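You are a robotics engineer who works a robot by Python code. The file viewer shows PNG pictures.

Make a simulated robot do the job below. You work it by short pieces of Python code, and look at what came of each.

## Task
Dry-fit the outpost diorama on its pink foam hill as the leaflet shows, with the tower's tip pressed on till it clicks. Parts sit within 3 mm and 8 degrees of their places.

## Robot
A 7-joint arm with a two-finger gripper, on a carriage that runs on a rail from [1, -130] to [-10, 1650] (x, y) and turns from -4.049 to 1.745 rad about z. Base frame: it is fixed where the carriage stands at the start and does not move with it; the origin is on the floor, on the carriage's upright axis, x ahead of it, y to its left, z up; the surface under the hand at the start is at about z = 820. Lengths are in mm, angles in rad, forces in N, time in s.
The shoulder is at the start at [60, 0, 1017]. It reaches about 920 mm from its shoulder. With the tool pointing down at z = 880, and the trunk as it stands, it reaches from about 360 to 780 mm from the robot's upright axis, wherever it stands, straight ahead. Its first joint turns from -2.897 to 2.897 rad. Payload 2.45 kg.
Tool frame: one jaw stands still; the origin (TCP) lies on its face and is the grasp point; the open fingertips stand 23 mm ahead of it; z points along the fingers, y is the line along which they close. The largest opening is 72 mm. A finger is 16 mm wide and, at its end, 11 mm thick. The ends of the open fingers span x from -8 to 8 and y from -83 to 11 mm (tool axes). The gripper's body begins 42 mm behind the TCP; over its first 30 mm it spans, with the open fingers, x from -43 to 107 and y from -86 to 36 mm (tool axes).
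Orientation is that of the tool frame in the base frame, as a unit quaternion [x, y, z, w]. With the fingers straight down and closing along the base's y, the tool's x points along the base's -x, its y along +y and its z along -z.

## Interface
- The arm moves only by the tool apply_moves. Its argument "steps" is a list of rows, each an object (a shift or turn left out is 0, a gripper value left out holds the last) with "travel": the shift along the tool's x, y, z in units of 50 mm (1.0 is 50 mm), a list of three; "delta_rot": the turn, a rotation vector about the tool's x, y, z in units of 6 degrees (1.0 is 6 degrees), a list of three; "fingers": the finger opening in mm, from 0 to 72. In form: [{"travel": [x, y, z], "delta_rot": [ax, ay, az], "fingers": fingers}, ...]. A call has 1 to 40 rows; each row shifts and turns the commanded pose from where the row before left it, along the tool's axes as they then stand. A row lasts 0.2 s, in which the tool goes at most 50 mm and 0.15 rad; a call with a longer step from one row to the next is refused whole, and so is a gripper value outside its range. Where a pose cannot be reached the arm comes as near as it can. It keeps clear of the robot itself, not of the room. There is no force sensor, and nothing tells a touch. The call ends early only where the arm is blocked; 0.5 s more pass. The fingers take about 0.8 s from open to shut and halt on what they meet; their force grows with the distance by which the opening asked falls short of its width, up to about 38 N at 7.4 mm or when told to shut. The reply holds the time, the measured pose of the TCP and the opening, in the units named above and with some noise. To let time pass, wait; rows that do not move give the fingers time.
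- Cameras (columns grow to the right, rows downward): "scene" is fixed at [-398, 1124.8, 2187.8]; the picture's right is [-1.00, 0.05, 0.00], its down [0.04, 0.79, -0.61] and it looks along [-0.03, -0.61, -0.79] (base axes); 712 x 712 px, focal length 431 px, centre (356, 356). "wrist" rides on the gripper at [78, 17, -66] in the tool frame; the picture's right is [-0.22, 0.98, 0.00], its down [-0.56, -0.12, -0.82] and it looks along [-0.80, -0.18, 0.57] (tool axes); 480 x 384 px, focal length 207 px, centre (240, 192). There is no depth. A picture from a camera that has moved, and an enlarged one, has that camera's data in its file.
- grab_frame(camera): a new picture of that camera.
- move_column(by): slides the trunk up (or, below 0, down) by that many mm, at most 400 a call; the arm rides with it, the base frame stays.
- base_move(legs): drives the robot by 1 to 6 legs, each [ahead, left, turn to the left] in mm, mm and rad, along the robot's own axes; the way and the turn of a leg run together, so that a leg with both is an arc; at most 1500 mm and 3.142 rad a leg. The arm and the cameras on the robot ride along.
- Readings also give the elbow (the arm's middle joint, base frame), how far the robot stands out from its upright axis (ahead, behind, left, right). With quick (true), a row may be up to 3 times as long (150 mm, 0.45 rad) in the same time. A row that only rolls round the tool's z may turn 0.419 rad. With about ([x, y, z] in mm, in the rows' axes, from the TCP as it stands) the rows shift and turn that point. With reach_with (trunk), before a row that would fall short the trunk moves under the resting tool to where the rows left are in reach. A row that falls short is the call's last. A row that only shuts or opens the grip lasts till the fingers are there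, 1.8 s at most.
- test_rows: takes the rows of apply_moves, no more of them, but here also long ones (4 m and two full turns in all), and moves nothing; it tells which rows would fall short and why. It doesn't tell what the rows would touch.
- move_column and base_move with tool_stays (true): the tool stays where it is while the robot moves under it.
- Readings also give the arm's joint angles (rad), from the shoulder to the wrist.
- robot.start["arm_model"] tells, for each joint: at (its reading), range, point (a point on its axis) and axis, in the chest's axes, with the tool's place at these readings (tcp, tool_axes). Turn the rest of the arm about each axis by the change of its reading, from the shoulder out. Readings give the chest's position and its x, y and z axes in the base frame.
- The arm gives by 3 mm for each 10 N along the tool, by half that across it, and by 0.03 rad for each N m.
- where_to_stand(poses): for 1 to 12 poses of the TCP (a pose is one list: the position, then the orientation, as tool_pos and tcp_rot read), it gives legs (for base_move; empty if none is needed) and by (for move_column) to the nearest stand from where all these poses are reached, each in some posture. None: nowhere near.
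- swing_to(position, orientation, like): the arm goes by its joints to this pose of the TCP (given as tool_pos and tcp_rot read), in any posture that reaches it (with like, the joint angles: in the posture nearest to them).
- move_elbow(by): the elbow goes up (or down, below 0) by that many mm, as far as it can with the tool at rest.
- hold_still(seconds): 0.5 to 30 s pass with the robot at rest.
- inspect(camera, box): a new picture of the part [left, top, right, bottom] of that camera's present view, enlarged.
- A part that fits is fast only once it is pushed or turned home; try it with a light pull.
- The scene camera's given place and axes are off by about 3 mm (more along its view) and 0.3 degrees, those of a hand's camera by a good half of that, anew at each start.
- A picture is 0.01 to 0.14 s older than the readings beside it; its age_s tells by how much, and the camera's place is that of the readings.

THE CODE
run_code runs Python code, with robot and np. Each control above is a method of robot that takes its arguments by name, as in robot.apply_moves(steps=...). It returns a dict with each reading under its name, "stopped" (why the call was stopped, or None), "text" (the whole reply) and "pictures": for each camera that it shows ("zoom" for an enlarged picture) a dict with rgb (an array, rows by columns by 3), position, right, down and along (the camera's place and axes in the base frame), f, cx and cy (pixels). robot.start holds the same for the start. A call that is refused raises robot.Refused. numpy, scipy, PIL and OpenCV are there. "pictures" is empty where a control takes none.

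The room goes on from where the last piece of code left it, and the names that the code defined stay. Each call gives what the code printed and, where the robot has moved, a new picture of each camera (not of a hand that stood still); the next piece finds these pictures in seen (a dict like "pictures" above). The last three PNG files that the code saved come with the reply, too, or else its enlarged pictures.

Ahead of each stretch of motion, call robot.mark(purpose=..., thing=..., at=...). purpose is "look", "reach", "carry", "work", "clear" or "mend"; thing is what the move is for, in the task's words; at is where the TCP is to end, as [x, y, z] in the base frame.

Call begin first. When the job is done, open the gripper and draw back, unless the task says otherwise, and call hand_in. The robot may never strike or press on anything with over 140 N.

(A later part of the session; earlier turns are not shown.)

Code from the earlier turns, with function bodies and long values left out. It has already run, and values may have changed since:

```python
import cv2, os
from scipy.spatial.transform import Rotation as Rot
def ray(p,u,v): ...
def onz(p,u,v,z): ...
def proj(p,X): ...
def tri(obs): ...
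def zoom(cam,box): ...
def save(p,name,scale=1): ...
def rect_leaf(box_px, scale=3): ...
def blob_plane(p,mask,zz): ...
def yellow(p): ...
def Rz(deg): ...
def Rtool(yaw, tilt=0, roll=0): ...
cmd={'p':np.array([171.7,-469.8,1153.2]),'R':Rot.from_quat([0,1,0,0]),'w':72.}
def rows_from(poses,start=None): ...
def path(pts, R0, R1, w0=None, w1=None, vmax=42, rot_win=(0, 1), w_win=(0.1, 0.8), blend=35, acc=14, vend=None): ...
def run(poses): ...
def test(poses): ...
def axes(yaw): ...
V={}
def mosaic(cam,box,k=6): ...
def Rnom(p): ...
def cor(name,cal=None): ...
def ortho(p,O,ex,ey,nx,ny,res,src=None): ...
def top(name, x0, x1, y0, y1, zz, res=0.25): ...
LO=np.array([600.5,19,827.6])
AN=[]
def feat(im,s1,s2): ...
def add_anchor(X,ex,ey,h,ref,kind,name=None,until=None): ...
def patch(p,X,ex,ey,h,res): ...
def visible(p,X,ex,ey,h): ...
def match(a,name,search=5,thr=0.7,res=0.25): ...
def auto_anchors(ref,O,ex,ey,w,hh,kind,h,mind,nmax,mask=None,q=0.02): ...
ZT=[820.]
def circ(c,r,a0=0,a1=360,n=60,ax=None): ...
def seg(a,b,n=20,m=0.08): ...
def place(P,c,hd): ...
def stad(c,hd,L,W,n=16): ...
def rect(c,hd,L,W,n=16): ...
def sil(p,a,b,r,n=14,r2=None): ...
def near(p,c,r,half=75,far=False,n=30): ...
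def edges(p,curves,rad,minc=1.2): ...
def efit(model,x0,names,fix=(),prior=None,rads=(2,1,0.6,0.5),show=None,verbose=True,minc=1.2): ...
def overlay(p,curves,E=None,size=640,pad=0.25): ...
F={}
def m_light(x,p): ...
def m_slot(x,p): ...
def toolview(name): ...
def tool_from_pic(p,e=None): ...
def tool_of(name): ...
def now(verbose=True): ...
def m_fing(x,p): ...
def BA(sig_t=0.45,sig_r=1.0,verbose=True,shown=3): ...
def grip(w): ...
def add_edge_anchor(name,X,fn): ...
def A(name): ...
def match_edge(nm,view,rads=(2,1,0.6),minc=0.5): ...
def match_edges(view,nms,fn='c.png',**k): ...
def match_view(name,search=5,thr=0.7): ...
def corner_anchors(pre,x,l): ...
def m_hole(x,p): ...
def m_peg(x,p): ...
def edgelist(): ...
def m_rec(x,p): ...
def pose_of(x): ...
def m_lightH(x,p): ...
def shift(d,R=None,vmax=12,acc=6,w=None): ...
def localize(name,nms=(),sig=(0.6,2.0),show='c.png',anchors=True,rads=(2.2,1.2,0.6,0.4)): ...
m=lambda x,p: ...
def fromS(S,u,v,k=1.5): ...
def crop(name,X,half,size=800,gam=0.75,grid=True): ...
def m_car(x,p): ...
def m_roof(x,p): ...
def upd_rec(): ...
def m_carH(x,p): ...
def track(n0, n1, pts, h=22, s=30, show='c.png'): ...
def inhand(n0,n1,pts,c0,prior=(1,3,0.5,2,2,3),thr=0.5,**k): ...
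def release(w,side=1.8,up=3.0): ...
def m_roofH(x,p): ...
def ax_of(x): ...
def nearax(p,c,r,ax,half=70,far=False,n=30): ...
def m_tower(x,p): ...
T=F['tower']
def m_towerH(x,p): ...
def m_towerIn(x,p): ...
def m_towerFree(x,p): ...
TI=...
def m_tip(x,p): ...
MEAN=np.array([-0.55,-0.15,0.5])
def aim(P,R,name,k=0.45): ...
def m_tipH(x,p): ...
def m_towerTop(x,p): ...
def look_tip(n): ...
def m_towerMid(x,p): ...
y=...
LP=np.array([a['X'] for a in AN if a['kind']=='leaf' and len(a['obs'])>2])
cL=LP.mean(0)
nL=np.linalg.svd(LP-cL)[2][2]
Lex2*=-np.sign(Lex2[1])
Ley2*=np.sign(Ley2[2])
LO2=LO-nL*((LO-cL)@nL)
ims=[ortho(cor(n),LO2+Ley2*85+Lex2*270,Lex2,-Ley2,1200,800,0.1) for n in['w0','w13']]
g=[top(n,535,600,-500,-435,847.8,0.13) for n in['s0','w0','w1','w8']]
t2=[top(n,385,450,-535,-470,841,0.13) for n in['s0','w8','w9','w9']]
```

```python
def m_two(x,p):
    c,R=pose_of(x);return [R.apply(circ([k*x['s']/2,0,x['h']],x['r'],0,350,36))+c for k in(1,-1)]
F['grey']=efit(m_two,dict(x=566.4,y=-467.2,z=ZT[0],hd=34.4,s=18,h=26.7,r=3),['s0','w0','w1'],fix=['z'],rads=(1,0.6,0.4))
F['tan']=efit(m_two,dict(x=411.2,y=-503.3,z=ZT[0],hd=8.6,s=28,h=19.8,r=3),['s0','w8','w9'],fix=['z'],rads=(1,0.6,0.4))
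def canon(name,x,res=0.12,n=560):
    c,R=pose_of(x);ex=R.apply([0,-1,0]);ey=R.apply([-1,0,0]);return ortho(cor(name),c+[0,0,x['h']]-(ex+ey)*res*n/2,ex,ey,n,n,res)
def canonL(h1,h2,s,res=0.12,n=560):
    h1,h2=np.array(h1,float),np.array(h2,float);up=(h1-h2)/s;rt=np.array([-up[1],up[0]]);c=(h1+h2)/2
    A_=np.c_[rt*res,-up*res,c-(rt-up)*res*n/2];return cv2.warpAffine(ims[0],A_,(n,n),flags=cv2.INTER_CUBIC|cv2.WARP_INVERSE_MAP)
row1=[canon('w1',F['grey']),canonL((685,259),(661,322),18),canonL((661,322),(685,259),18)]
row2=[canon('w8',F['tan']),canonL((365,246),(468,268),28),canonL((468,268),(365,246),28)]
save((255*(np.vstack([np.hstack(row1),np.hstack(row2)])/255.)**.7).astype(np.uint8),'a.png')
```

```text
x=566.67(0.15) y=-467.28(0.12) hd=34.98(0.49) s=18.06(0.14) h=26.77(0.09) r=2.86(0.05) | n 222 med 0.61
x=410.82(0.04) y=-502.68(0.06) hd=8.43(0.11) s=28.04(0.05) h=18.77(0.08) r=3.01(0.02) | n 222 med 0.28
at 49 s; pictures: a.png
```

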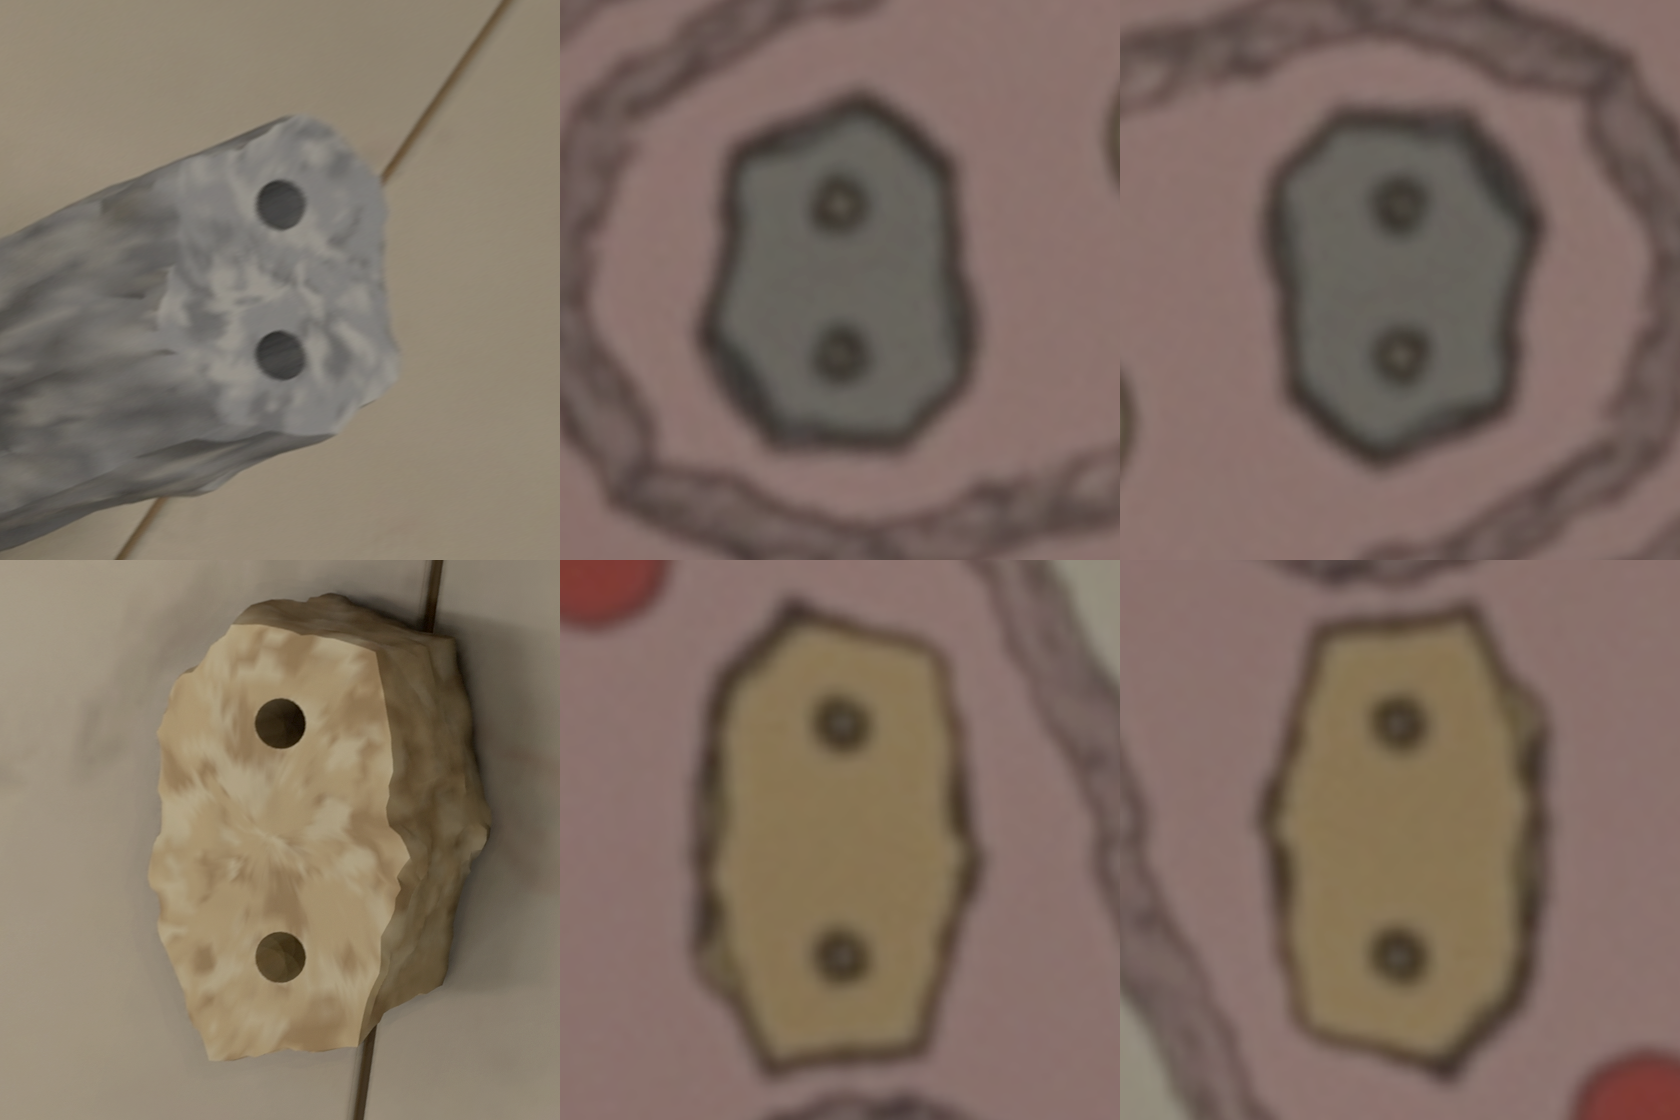

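```python
g=F['grey'];yaw=g['hd']+270;xh,yh=axes(yaw)
H=np.array([g['x'],g['y'],885])+yh*21.5
p0=cmd['p']
ps=path([p0,[p0[0],p0[1],1000],[H[0],H[1],960],H],cmd['R'],Rtool(yaw),blend=[18,45],rot_win=(0.15,0.85))
test(ps+[(H-[0,0,30],Rtool(yaw))])
test(ps+[(H-[0,0,30],Rtool(yaw)),(H-[0,0,30],Rtool(yaw+6))])
test(ps+[(H-[0,0,30],Rtool(yaw)),(H-[0,0,30],Rtool(yaw+15))])
```

```text
would fall short: row 11 (row 11: joint 7 at its end (1 is at the shoulder); short by 15.0 mm and 0.017 rad; another posture of the arm reaches the last pose; with reach_with the robot looks for a place from which the rows are in reach)
would fall short: row 11 (row 11: joint 7 at its end (1 is at the shoulder); short by 15.0 mm and 0.017 rad; another posture of the arm reaches the last pose; with reach_with the robot looks for a place from which the rows are in reach)
would fall short: row 11, 12, 16 (row 11: joint 7 at its end (1 is at the shoulder); short by 15.0 mm and 0.017 rad; another posture of the arm reaches the last pose; with reach_with the robot looks for a place from which the rows are in reach)
at 49 s; pictures: scene, wrist
```

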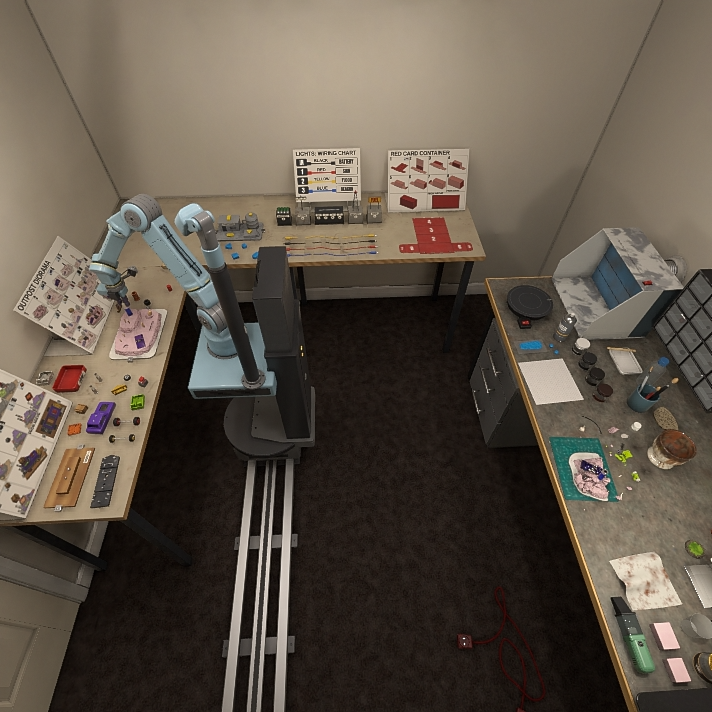

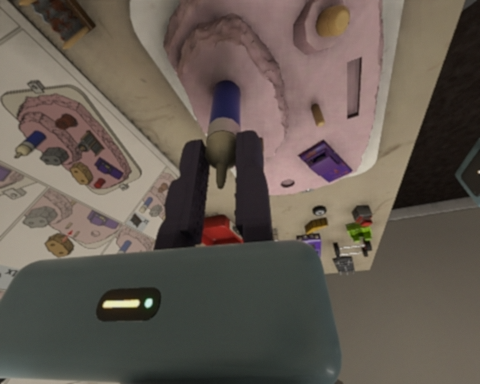

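```python
for yw,win,vm in[(yaw,(0.1,1.0),42),(yaw,(0.05,0.7),42),(yaw-3,(0.1,1.0),42),(yaw,(0.1,1.0),32)]:
    ps=path([p0,[p0[0],p0[1],1000],[H[0],H[1],960],H],cmd['R'],Rtool(yw),blend=[18,45],rot_win=win,vmax=vm)
    print(yw,win,len(ps));test(ps+[(H-[0,0,15],Rtool(yw)),(H-[0,0,30],Rtool(yw))])
im=[canon(n,dict(F['grey'],h=h)) for n,h in[('w8',26.8),('w9',26.8),('w8',0),('w1',0)]]
save((255*(np.hstack(im)/255.)**.7).astype(np.uint8),'a.png',0.85)
```

```text
304.97577303060217 (0.1, 1.0) 14
every row is in reach
304.97577303060217 (0.05, 0.7) 14
would fall short: row 11 (row 11: joint 7 at its end (1 is at the shoulder); short by 19.0 mm and 0.0 rad; another posture of the arm reaches the last pose; with reach_with the robot looks for a place from which the rows are in reach)
301.97577303060217 (0.1, 1.0) 14
every row is in reach
304.97577303060217 (0.1, 1.0) 17
every row is in reach
at 49 s; pictures: scene, wrist, a.png
```

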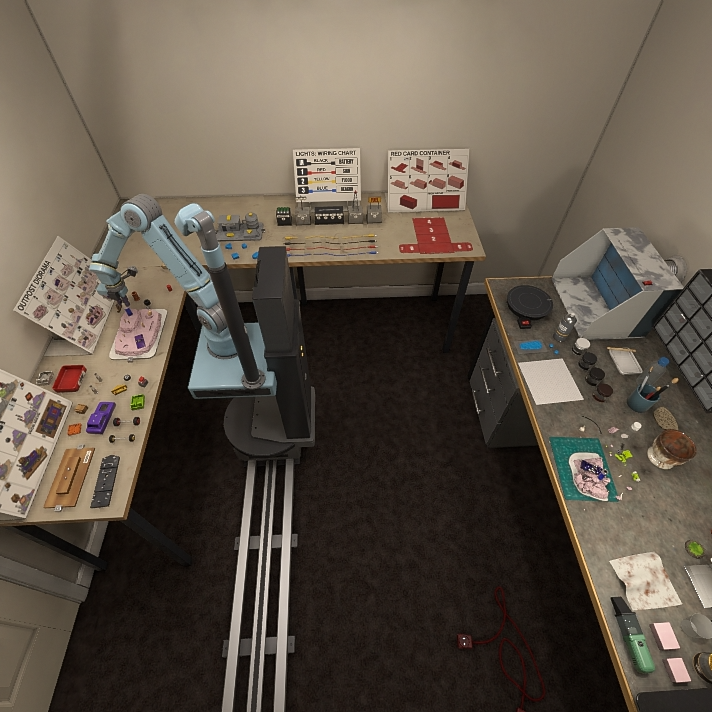

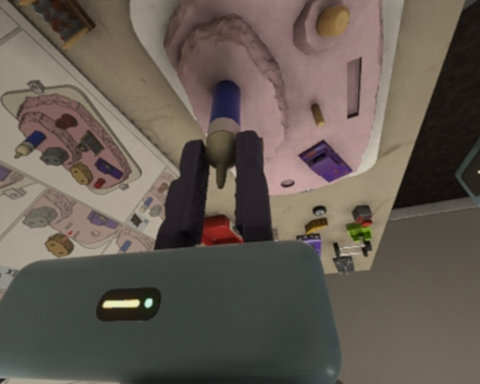

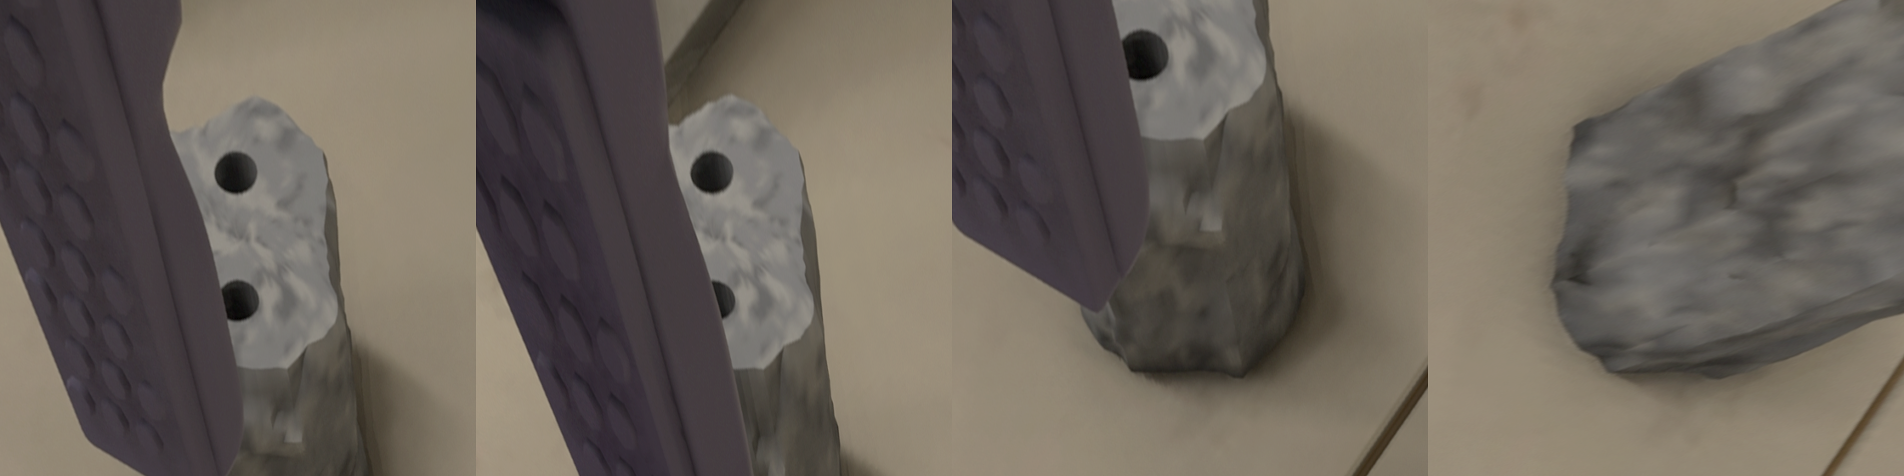

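```python
robot.mark(purpose='carry',thing="tower with its tip, back to the floor of its hole",at=[466.8,-147.2,945.5])
p0=cmd['p'].copy();R=cmd['R'];y=R.apply([0,1,0])
r=run([(p0+[0.2,0,-2.2],R),(p0+[0.2,0,-4.2],R)])
robot.mark(purpose='clear',thing="tower's tip",at=[463.5,-146.5,985])
P=cmd['p'].copy()
r=run([(P+[0,0,0.3],R,30),(P+y*1.2+[0,0,0.6],R,30),(P+y*3+[0,0,2],R,30),(P+y*4.5+[0,0,9],R,30)])
robot.mark(purpose='reach',thing="grey rock (leaflet step 6)",at=[H[0],H[1],854])
p0=cmd['p']
ps=path([p0,[p0[0],p0[1],1002],[H[0],H[1],955],H],cmd['R'],Rtool(yaw),blend=[17,45],rot_win=(0.1,1.0),vmax=38,w1=52,w_win=(0.2,1))
test(ps);r=run(ps)
V['w26']=mosaic('wrist',[0,0,480,260]);save(V['w26'],'a.png',0.6)
V['s26']=mosaic('scene',[90,235,200,345]);save(V['s26'],'b.png',1.6)
localize('w26')
```

```text
t 49.9 stopped None pos [466.8, -148.4, 944.8] err [-0.53 -1.48  0.6 ] rot err deg [ 0.05 -0.03  0.02] w 17.4 q [0.703, 0.487, 0.454, 2.058, -0.531, 0.773, -1.628]
t 51.3 stopped None pos [463.7, -145.6, 952.9] err [ 0.8   0.54 -0.3 ] rot err deg [ 0.04 -0.19  0.1 ] w 29.7 q [0.716, 0.464, 0.466, 2.066, -0.52, 0.789, -1.648]
every row is in reach
t 55.0 stopped None pos [549.0, -480.0, 886.7] err [-0.05 -0.4   1.7 ] rot err deg [ 0.1  -0.31 -0.  ] w 51.5 q [1.114, 1.237, 0.948, 0.941, -1.374, 1.562, -3.009]
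w26 n 37 e [ 0.17 -0.16  0.11  0.06 -0.92 -0.32] med 0.33 tool [ 546.54 -479.58  886.23] off [-2.51  0.02  1.23] rot off [ 0.06 -0.28 -0.1 ]
at 55 s; pictures: scene, wrist, a.png, b.png
```

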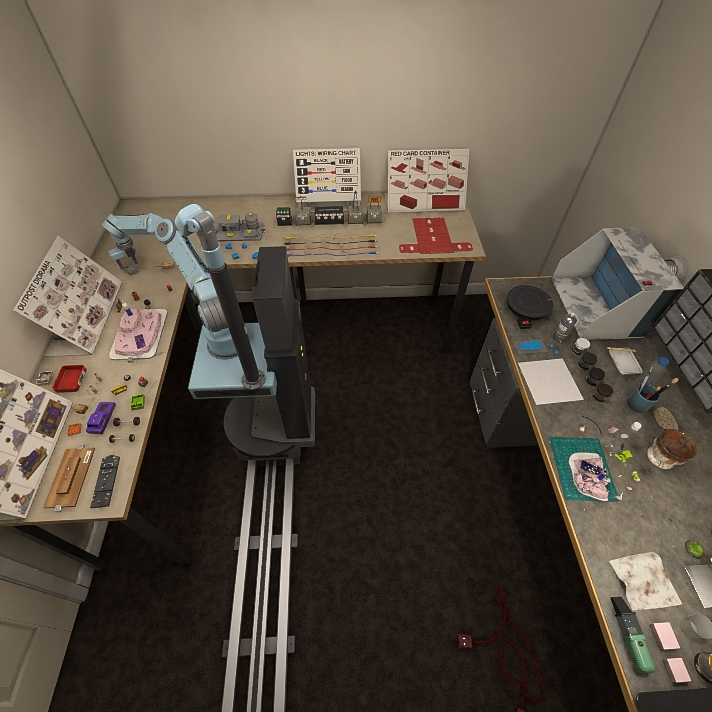

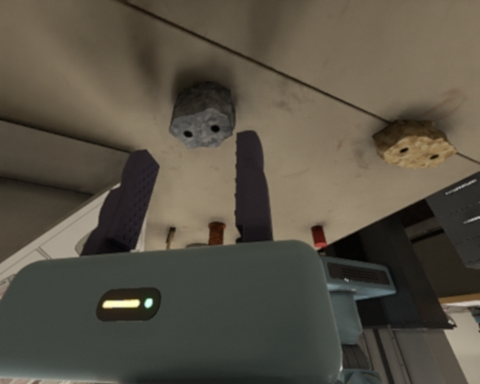

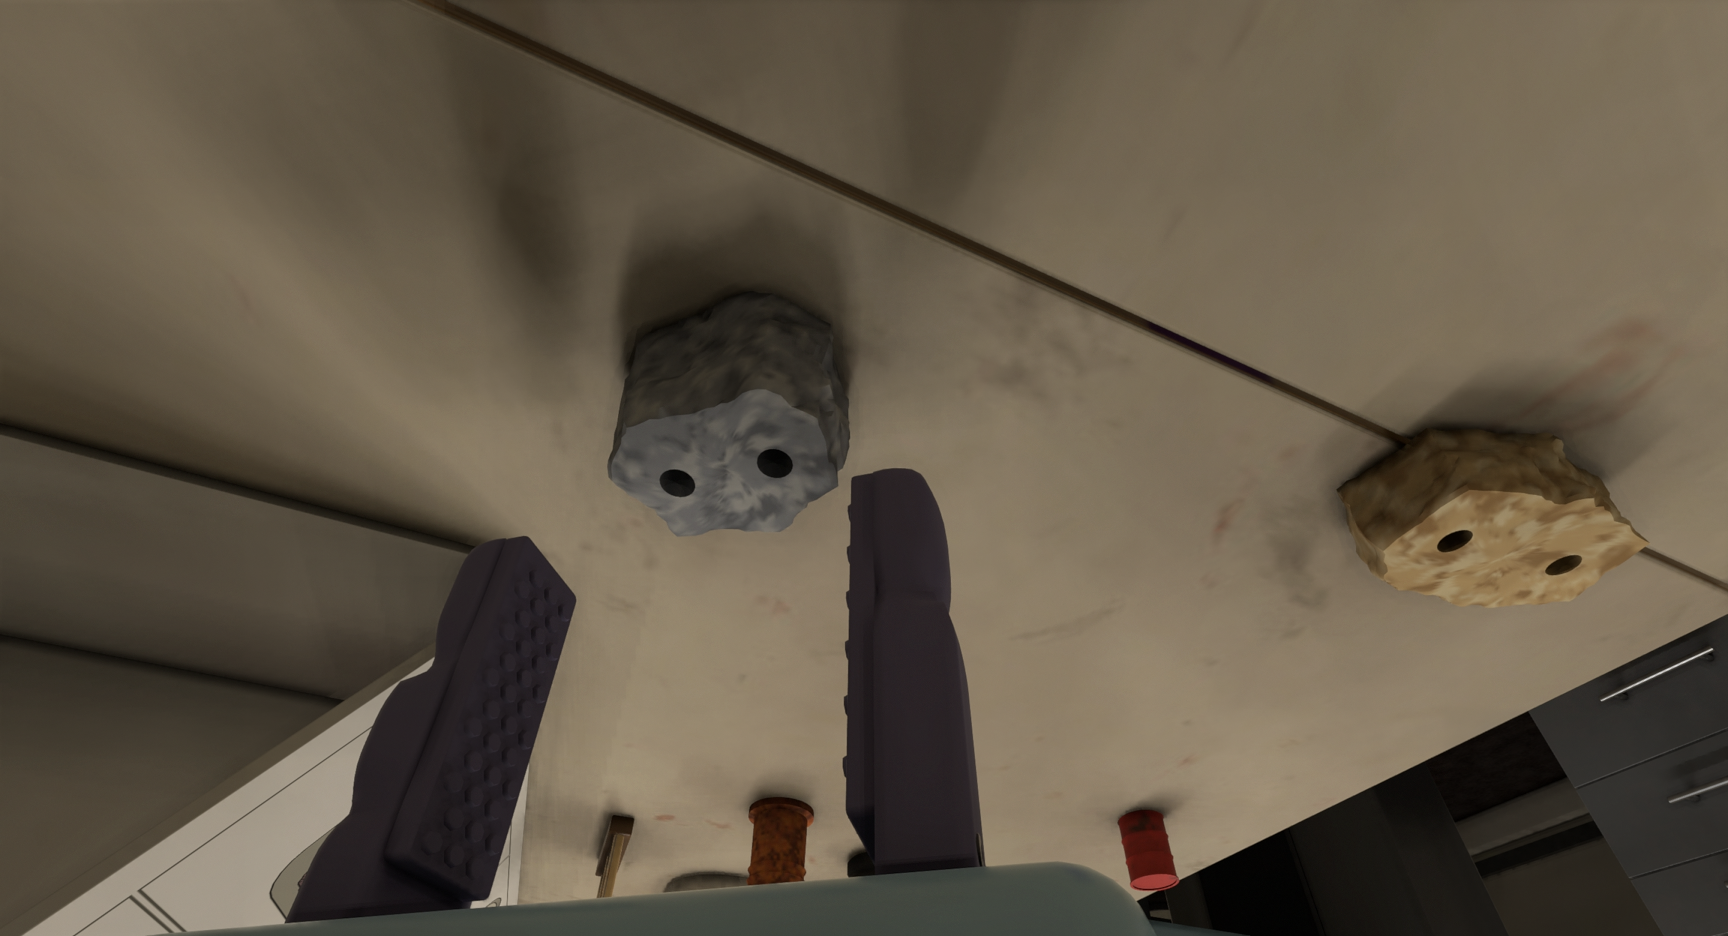

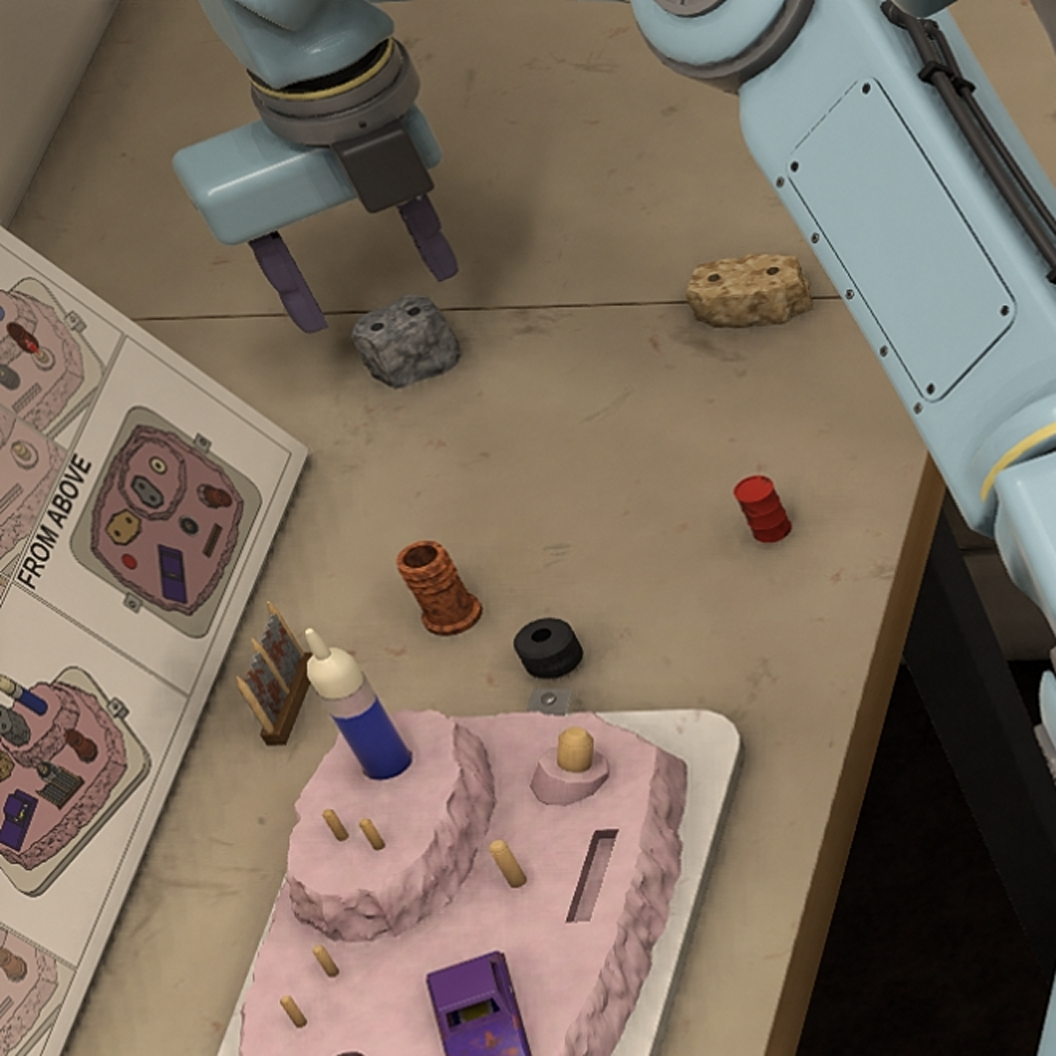

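```python
BA(sig_t=0.6,sig_r=1.5)
F['grey']=efit(m_two,dict(F['grey'],z=ZT[0]),['s0','w0','w1','w26'],fix=['z'],rads=(0.8,0.5,0.4))
y=efit(m_towerMid,dict(TI,rx=0,ry=0,x=475.5,y=-148.3),['s26'],fix=['z'],prior={'rx':1,'ry':1},rads=(0.8,0.5))
g=F['grey'];save((255*(np.hstack([canon('w26',dict(g,h=h)) for h in(g['h'],13,0)])/255.)**.6).astype(np.uint8),'a.png')
yaw=g['hd']+270;xh,yh=axes(yaw)
G=np.array([g['x'],g['y'],ZT[0]+7+23])+yh*21.0
P,R=aim(G,Rtool(yaw),'w26',k=0.7);print(G,P,yaw)
ps=path([cmd['p'],P+[0,0,24],P],cmd['R'],R,vmax=16,acc=7,blend=6);test(ps)
```

```text
cost 842 n 2710 scene [-0.31 -1.95 -0.74 -0.26  2.32 -3.  ] wrist [ 1.37  0.05 -0.59  0.07 -0.85 -0.32] zt 821.22
  w24 33 med px 0.16 p90 0.54 [-1.19 -0.36  1.16  0.62  1.11 -0.21]
  w25 35 med px 0.19 p90 0.46 [-0.26 -0.25 -0.22  0.96 -1.41 -0.24]
  w26 37 med px 0.34 p90 1.57 [ 0.16 -0.04  0.14 -0.27 -0.87  0.1 ]
x=566.48(0.05) y=-467.14(0.04) hd=35.61(0.31) s=18.00(0.08) h=26.89(0.04) r=2.92(0.03) | n 294 med 0.69
x=475.50(1.72) y=-148.74(2.45) rx=-0.55(1.99) ry=-0.26(1.42) | n 74 med 0.58
[ 549.4  -479.37  851.22] [ 551.36 -479.4   850.2 ] 305.6149099571764
every row is in reach
at 55 s; pictures: scene, wrist, a.png
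```

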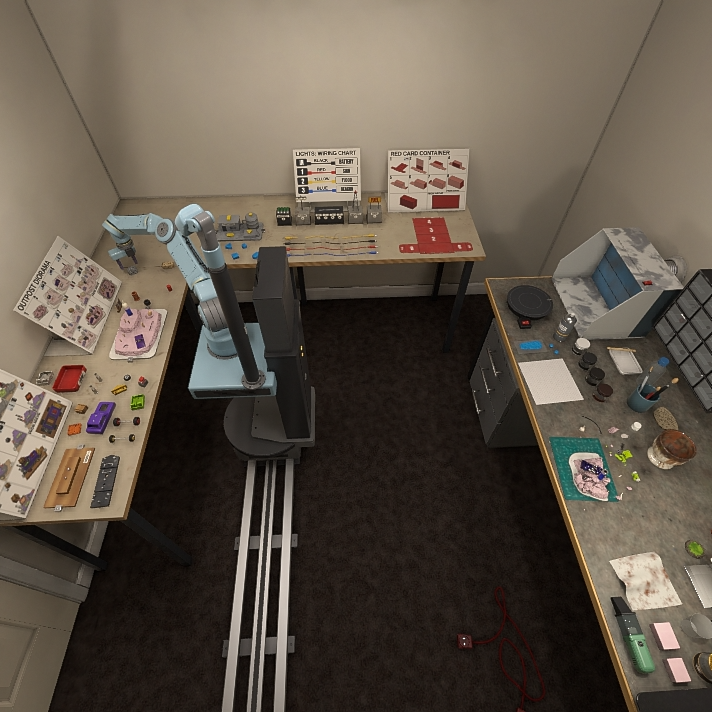

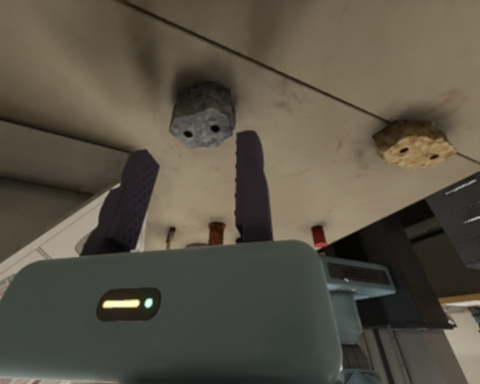

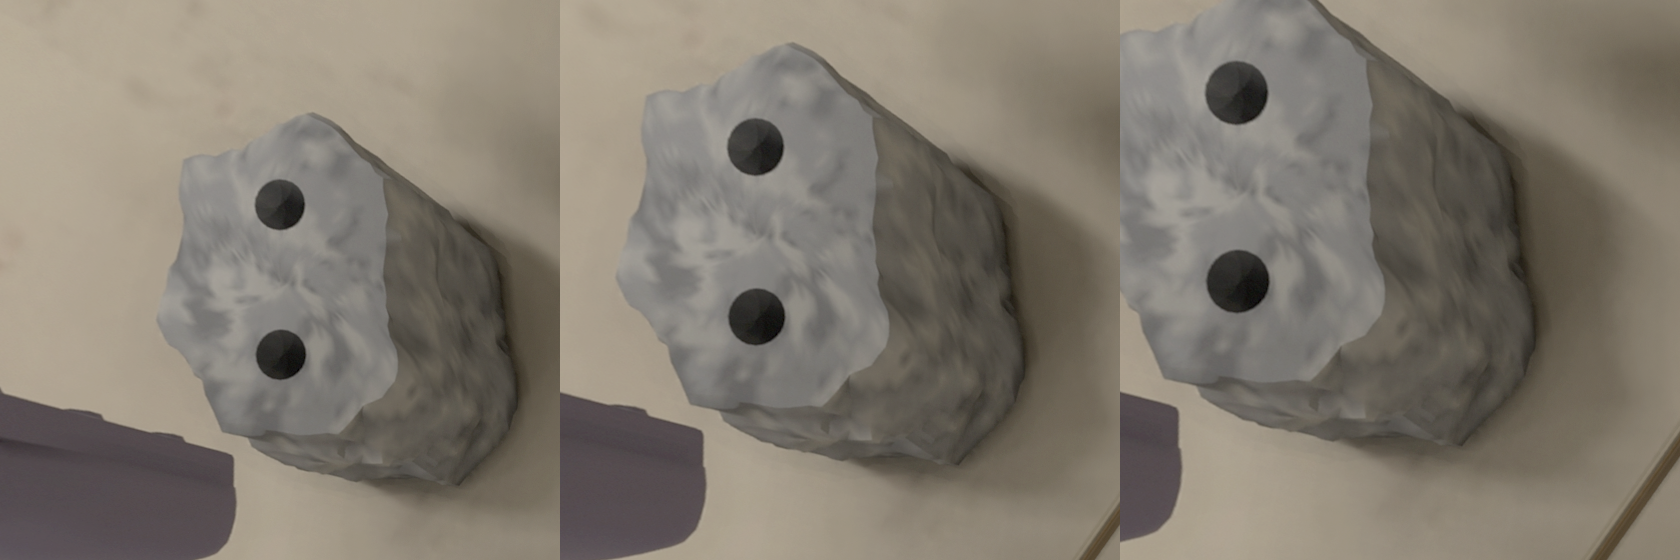

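```python
P=P+xh*1.0
r=run(path([cmd['p'],P+[0,0,24],P],cmd['R'],R,vmax=16,acc=7,blend=6))
V['w27']=mosaic('wrist',[60,0,480,240]);save(V['w27'],'a.png',0.6)
localize('w27')
p,R=tool_of('w27');print(R.inv().apply([g['x'],g['y'],ZT[0]]-p))
```

```text
t 56.4 stopped None pos [551.3, -479.4, 849.8] err [-0.64  0.82 -0.4 ] rot err deg [ 0.3  -0.02 -0.31] w 51.5 q [1.096, 1.29, 0.923, 0.925, -1.372, 1.517, -2.998]
w27 n 26 e [ 0.39 -0.01 -0.36  0.45 -0.34  1.15] med 0.31 tool [ 549.74 -479.66  850.78] off [-2.19  0.55  0.58] rot off [ 0.14 -0.08 -0.3 ]
[ -0.42 -20.94  29.52]
at 56 s; pictures: scene, wrist, a.png
```

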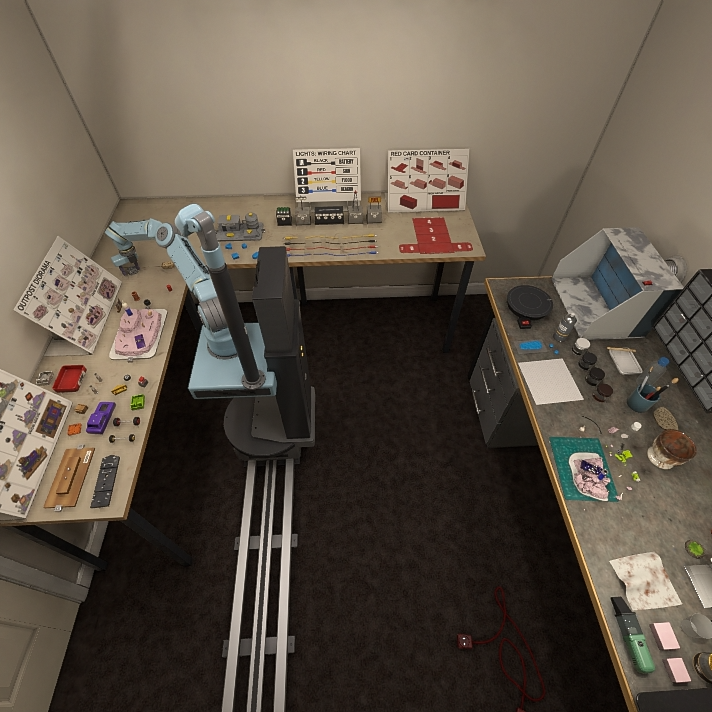

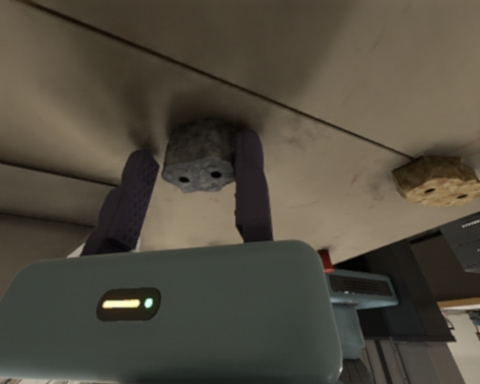

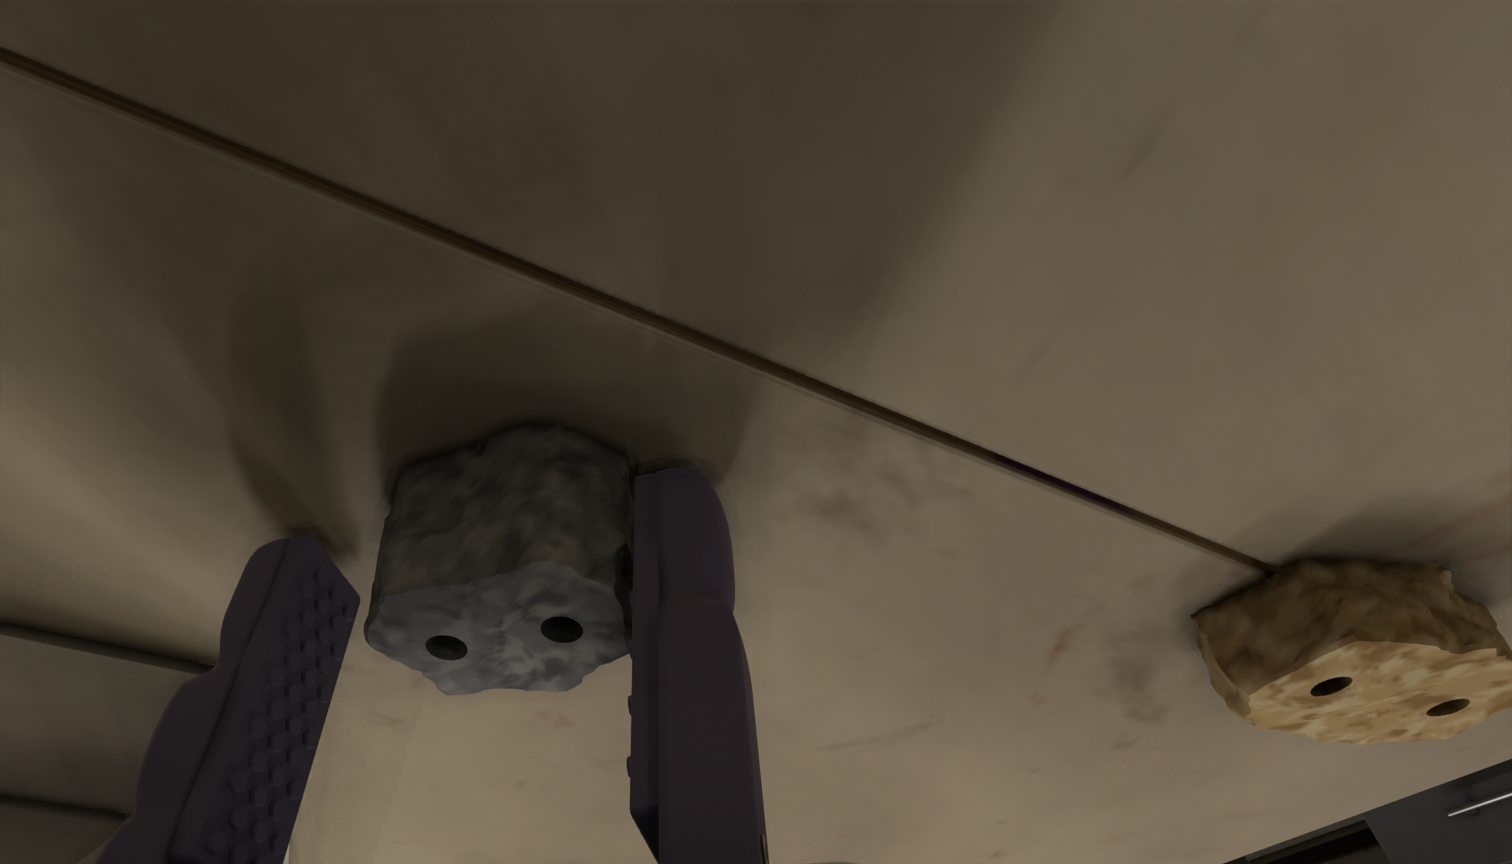

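```python
grip(36.8)
V['w28']=mosaic('wrist',[130,90,270,220])
def rock_pts(x,outline):
    # points on the rock, in its own frame
    return np.array(outline,float)
gl=[[9,0,g['h']],[-9,0,g['h']],[20,-3.6,g['h']],[14.5,11.7,g['h']],[-4.5,14.7,g['h']],[-9,-14,g['h']],[12,-12.5,g['h']],[0,0,g['h']],[-11,-15.5,0],[12,-13,0],[-1,-14.8,0],[0,-13.5,13],[-10,-14.5,13]]
p,R=tool_of('w27');cg,Rg=pose_of(g);pts_g=R.inv().apply(Rg.apply(gl)+cg-p);c0_g=R.inv().apply(cg-p);Rg_t=R.inv()*Rg
d=inhand('w27','w28',pts_g,c0_g,prior=(1.5,3,0.4,3,3,5),s=34)
save(np.hstack([crop(toolview(n),[0,-20,15],36,800)['rgb'] for n in['w27','w28']]),'a.png')
```

```text
grip 39.0 None t 57.1
ncc [0.9  0.74 0.39 0.94 0.89 0.92 0.55 0.97 0.85 0.88 0.87 0.87 0.85] shift/turn [ 0.33  2.14 -0.33 -0.39  0.29  0.35] sd [0.1  0.08 0.11 0.13 0.13 0.12] res [-1.54  0.06  0.6   1.21 -0.03 -0.78  0.84 -0.03  0.36  0.06  0.58 -0.18 -0.35  0.57 -1.14  0.69  0.91 -0.65 -0.59  0.88  0.53 -0.8  -0.77 -1.08]
at 57 s; pictures: scene, wrist, a.png
```

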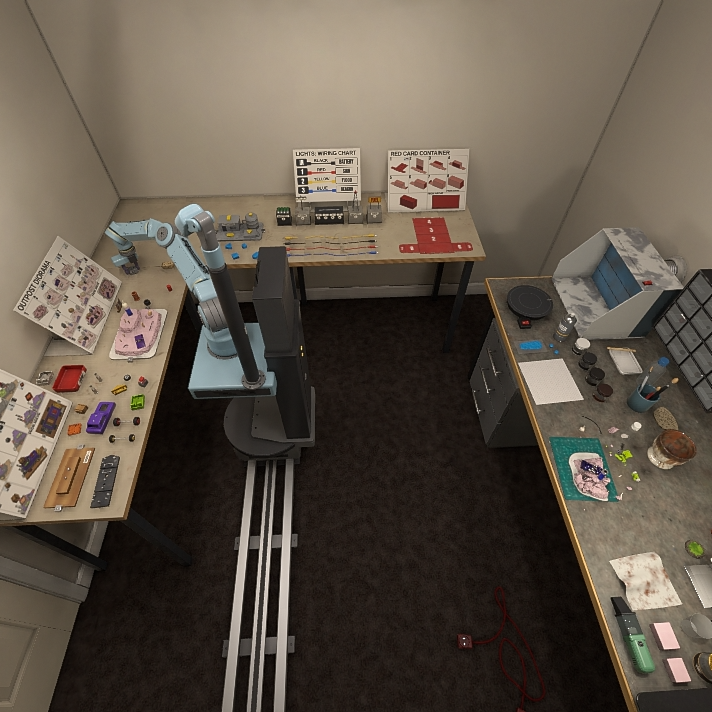

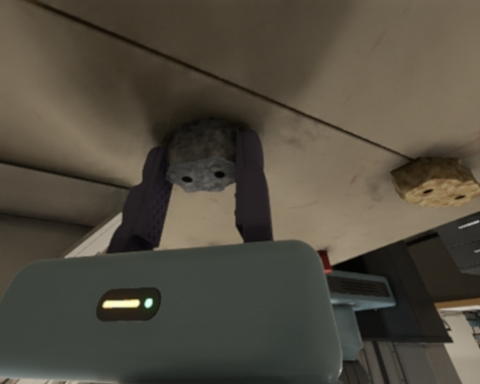

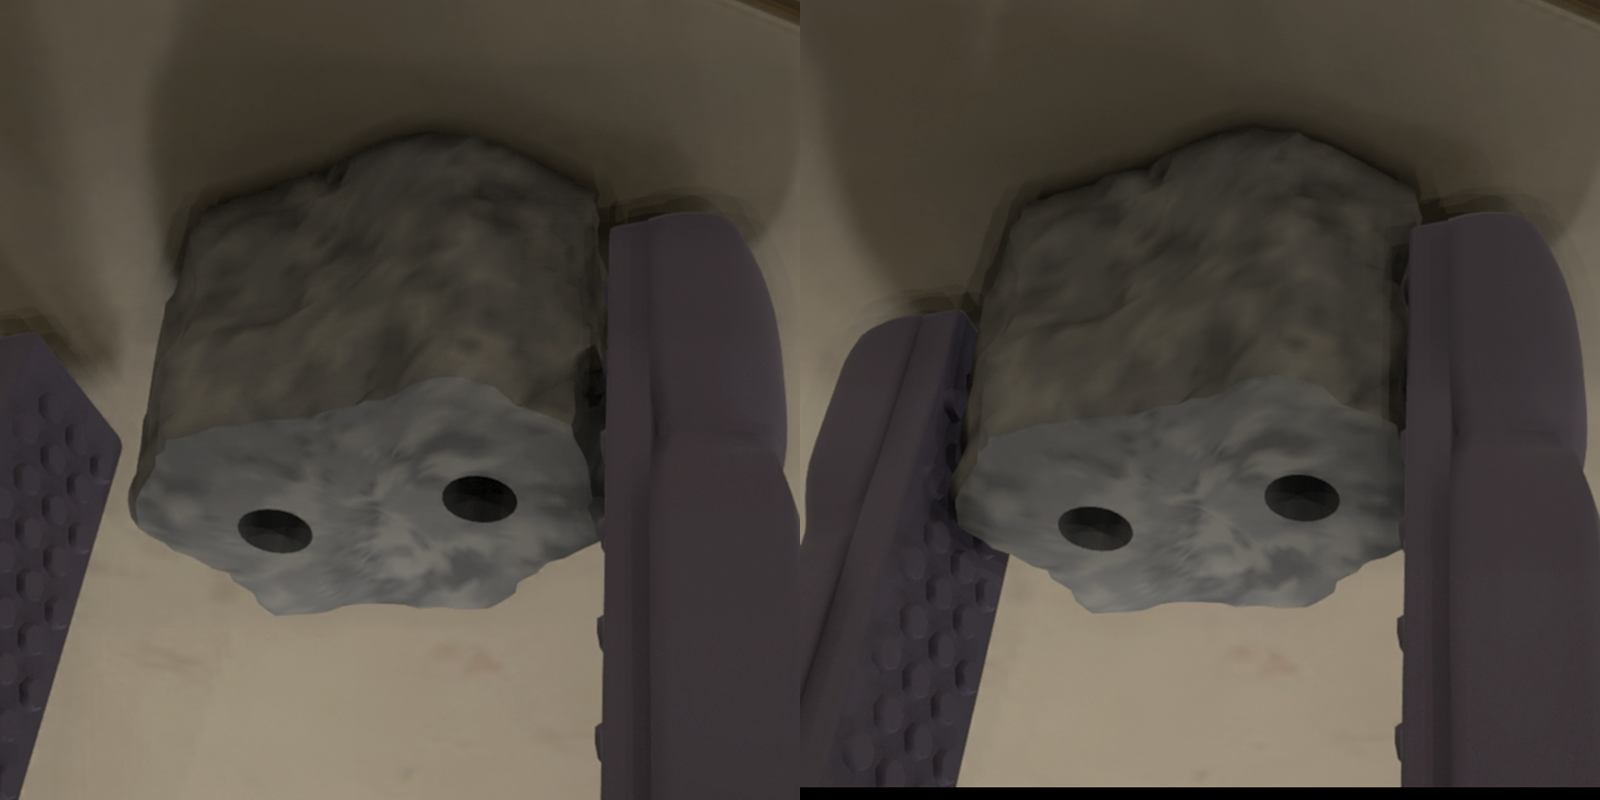

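```python
def cylpts(c,r,z0,z1,n=16):
    return np.vstack([circ([c[0],c[1],zz],r,0,360,n) for zz in np.linspace(z0,z1,max(2,int((z1-z0)/3)+1))]+[circ([c[0],c[1],z1],r/2,0,360,8)])
OBS={'tower':np.vstack([cylpts([475.6,-148.5],10.2,872,931),cylpts([475.6,-148.5],7.7,931,936),cylpts([475.6,-148.5],3.2,936,952.5)]),
 'leaflet':np.array([LO2+Lex2*a+Ley2*b for a in np.arange(-2,424,6) for b in np.arange(0,302,6)]),
 'pipe':cylpts([504,-290],13,821,861),'fence':np.vstack([cylpts([565,yy],5,821,858,8) for yy in np.arange(-260,-210,6)]),
 'barrel':cylpts([368.5,-340.5],9,821,848),'tyre':cylpts([450,-258],13,821,839),
 'pegs':np.vstack([cylpts(A(n)['X'],2.5,A(n)['X'][2],A(n)['X'][2]+16,8) for n in['tanA','tanB']]+[cylpts(A('tpeg')['X'],3.7,850,874,8),cylpts([400,-161],9,850,876)]),
 'car':place(np.array([[a,b,19.6 if -24<a<1 else 11] for a in np.arange(-35,36,3.5) for b in np.arange(-15,16,3)]),[410.9,-16.8,844],114.3),
 'upper':np.array([[470+a*40*np.cos(t),-127+a*60*np.sin(t),872] for t in np.linspace(0,6.28,90) for a in(0.5,0.75,1)])}
def boxes(w,held=None):
    B={'fix':([-8,0,-42],[8,14,23]),'mov':([-8,-w-14,-42],[8,-w,23]),'body':([-20,-86,-80],[20,36,-42]),'motor':([-43,-22,-82],[-20,22,-42]),'flange':([-38,-38,-260],[38,38,-72]),'cam':([68,0,-100],[107,37,-54]),'arm':([20,0,-105],[80,30,-72])}
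    if held is not None: B['held']=held
    return B
def clearance(ps,w,held=None,skip=(),lim=25,start=None):
    out={};prev=(cmd['p'],cmd['R']) if start is None else start
    for q in ps:
        if len(q)>2 and q[2] is not None: w=max(w,q[2]) if held is None else w
        for t in(0.25,0.5,0.75,1):
            P=prev[0]+(q[0]-prev[0])*t;R=prev[1]*Rot.from_rotvec((prev[1].inv()*q[1]).as_rotvec()*t)
            for k,X in OBS.items():
                if k in skip: continue
                Y=R.inv().apply(X-P)
                for b,(lo,hi) in boxes(w,held).items():
                    dd=np.linalg.norm(np.maximum(np.maximum(np.array(lo)-Y,Y-np.array(hi)),0),axis=1).min()
                    out[(k,b)]=min(out.get((k,b),1e9),dd)
        prev=q
    print({k:round(float(v),1) for k,v in out.items() if v<lim})
def tool_for(c_obj,R_obj,c_t,R_t):
    R=R_obj*R_t.inv();return np.asarray(c_obj)-R.apply(c_t),R
c_t=c0_g+d[:3];R_t=Rot.from_rotvec(np.radians(d[3:]))*Rg_t
a,b=A('greyA')['X'],A('greyB')['X'];cT=(a+b)/2;hdT=np.degrees(np.arctan2(*(a-b)[1::-1]));print(cT,hdT,np.linalg.norm(a-b))
H,RH=tool_for([cT[0],cT[1],893],Rz(hdT),c_t,R_t);H=H-MEAN;print(H,RH.as_matrix())
p0=cmd['p']
ps=path([p0,[p0[0],p0[1],940],[H[0]-6,H[1]-75,1003],[H[0],H[1],1003],H],cmd['R'],RH,blend=[55,35,22],rot_win=(0.03,0.75),vmax=40)
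held=([-16,-41,2],[16,0,30]);clearance(ps+[(H-[0,0,21],RH)],39,held);print(len(ps));test(ps)
```

```text
[ 474.31 -102.33  872.11] -19.596541296221194 18.024435688495046
[456.89 -96.18 921.59] [[-0.33 -0.94  0.01]
 [-0.94  0.33  0.01]
 [-0.01 -0.01 -1.  ]]
{('tower', 'mov'): 25.0, ('tower', 'body'): 16.4, ('tower', 'flange'): 20.0, ('tower', 'held'): 16.9, ('pegs', 'fix'): 22.5, ('upper', 'fix'): 5.5, ('upper', 'mov'): 5.8, ('upper', 'held'): 0.0}
17
every row is in reach
at 57 s; pictures: scene, wrist
```

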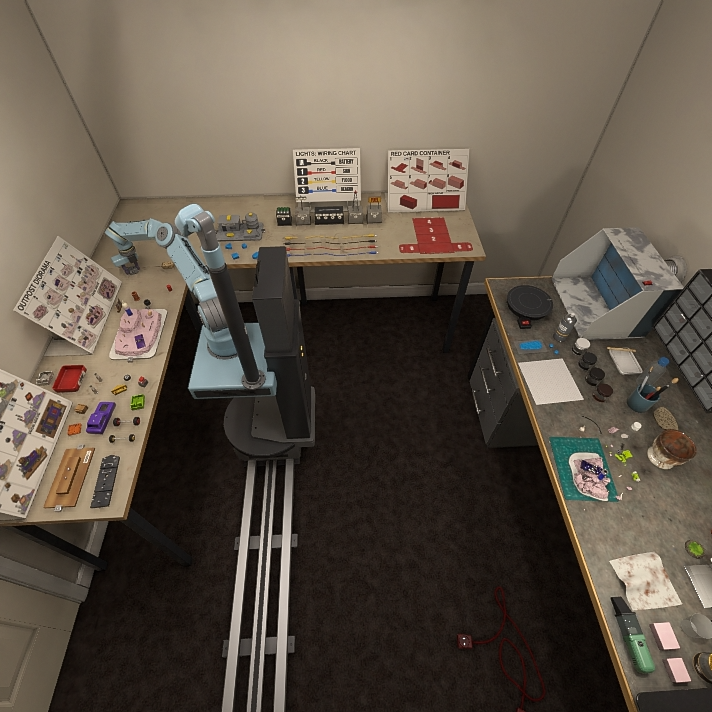

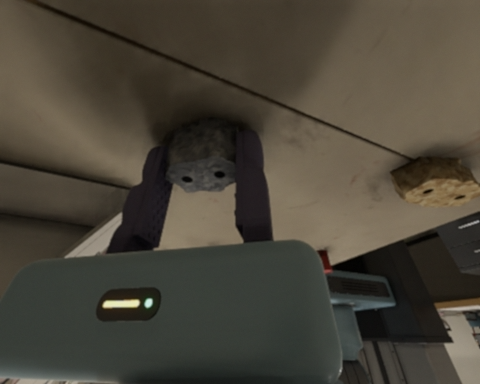

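```python
robot.mark(purpose='carry',thing="grey rock (leaflet step 6)",at=[H[0],H[1],901.5])
ps=path([p0,[p0[0],p0[1],940],[H[0]-6,H[1]-75,1003],[H[0],H[1],1003],H],cmd['R'],RH,blend=[55,35,22],rot_win=(0.03,0.75),vmax=32)
r=run(ps)
V['w29']=mosaic('wrist',[0,0,480,260]);V['s29']=mosaic('scene',[95,265,195,365])
save(V['w29'],'a.png',0.6);save(V['s29'],'b.png',1.6)
```

```text
t 61.6 stopped None pos [455.0, -95.9, 921.0] err [-1.89  0.28 -0.59] rot err deg [ 0.04 -0.13  0.09] w 39.0 q [1.068, 0.78, 1.147, 2.169, -1.258, 1.011, -0.799]
at 62 s; pictures: scene, wrist, a.png, b.png
```

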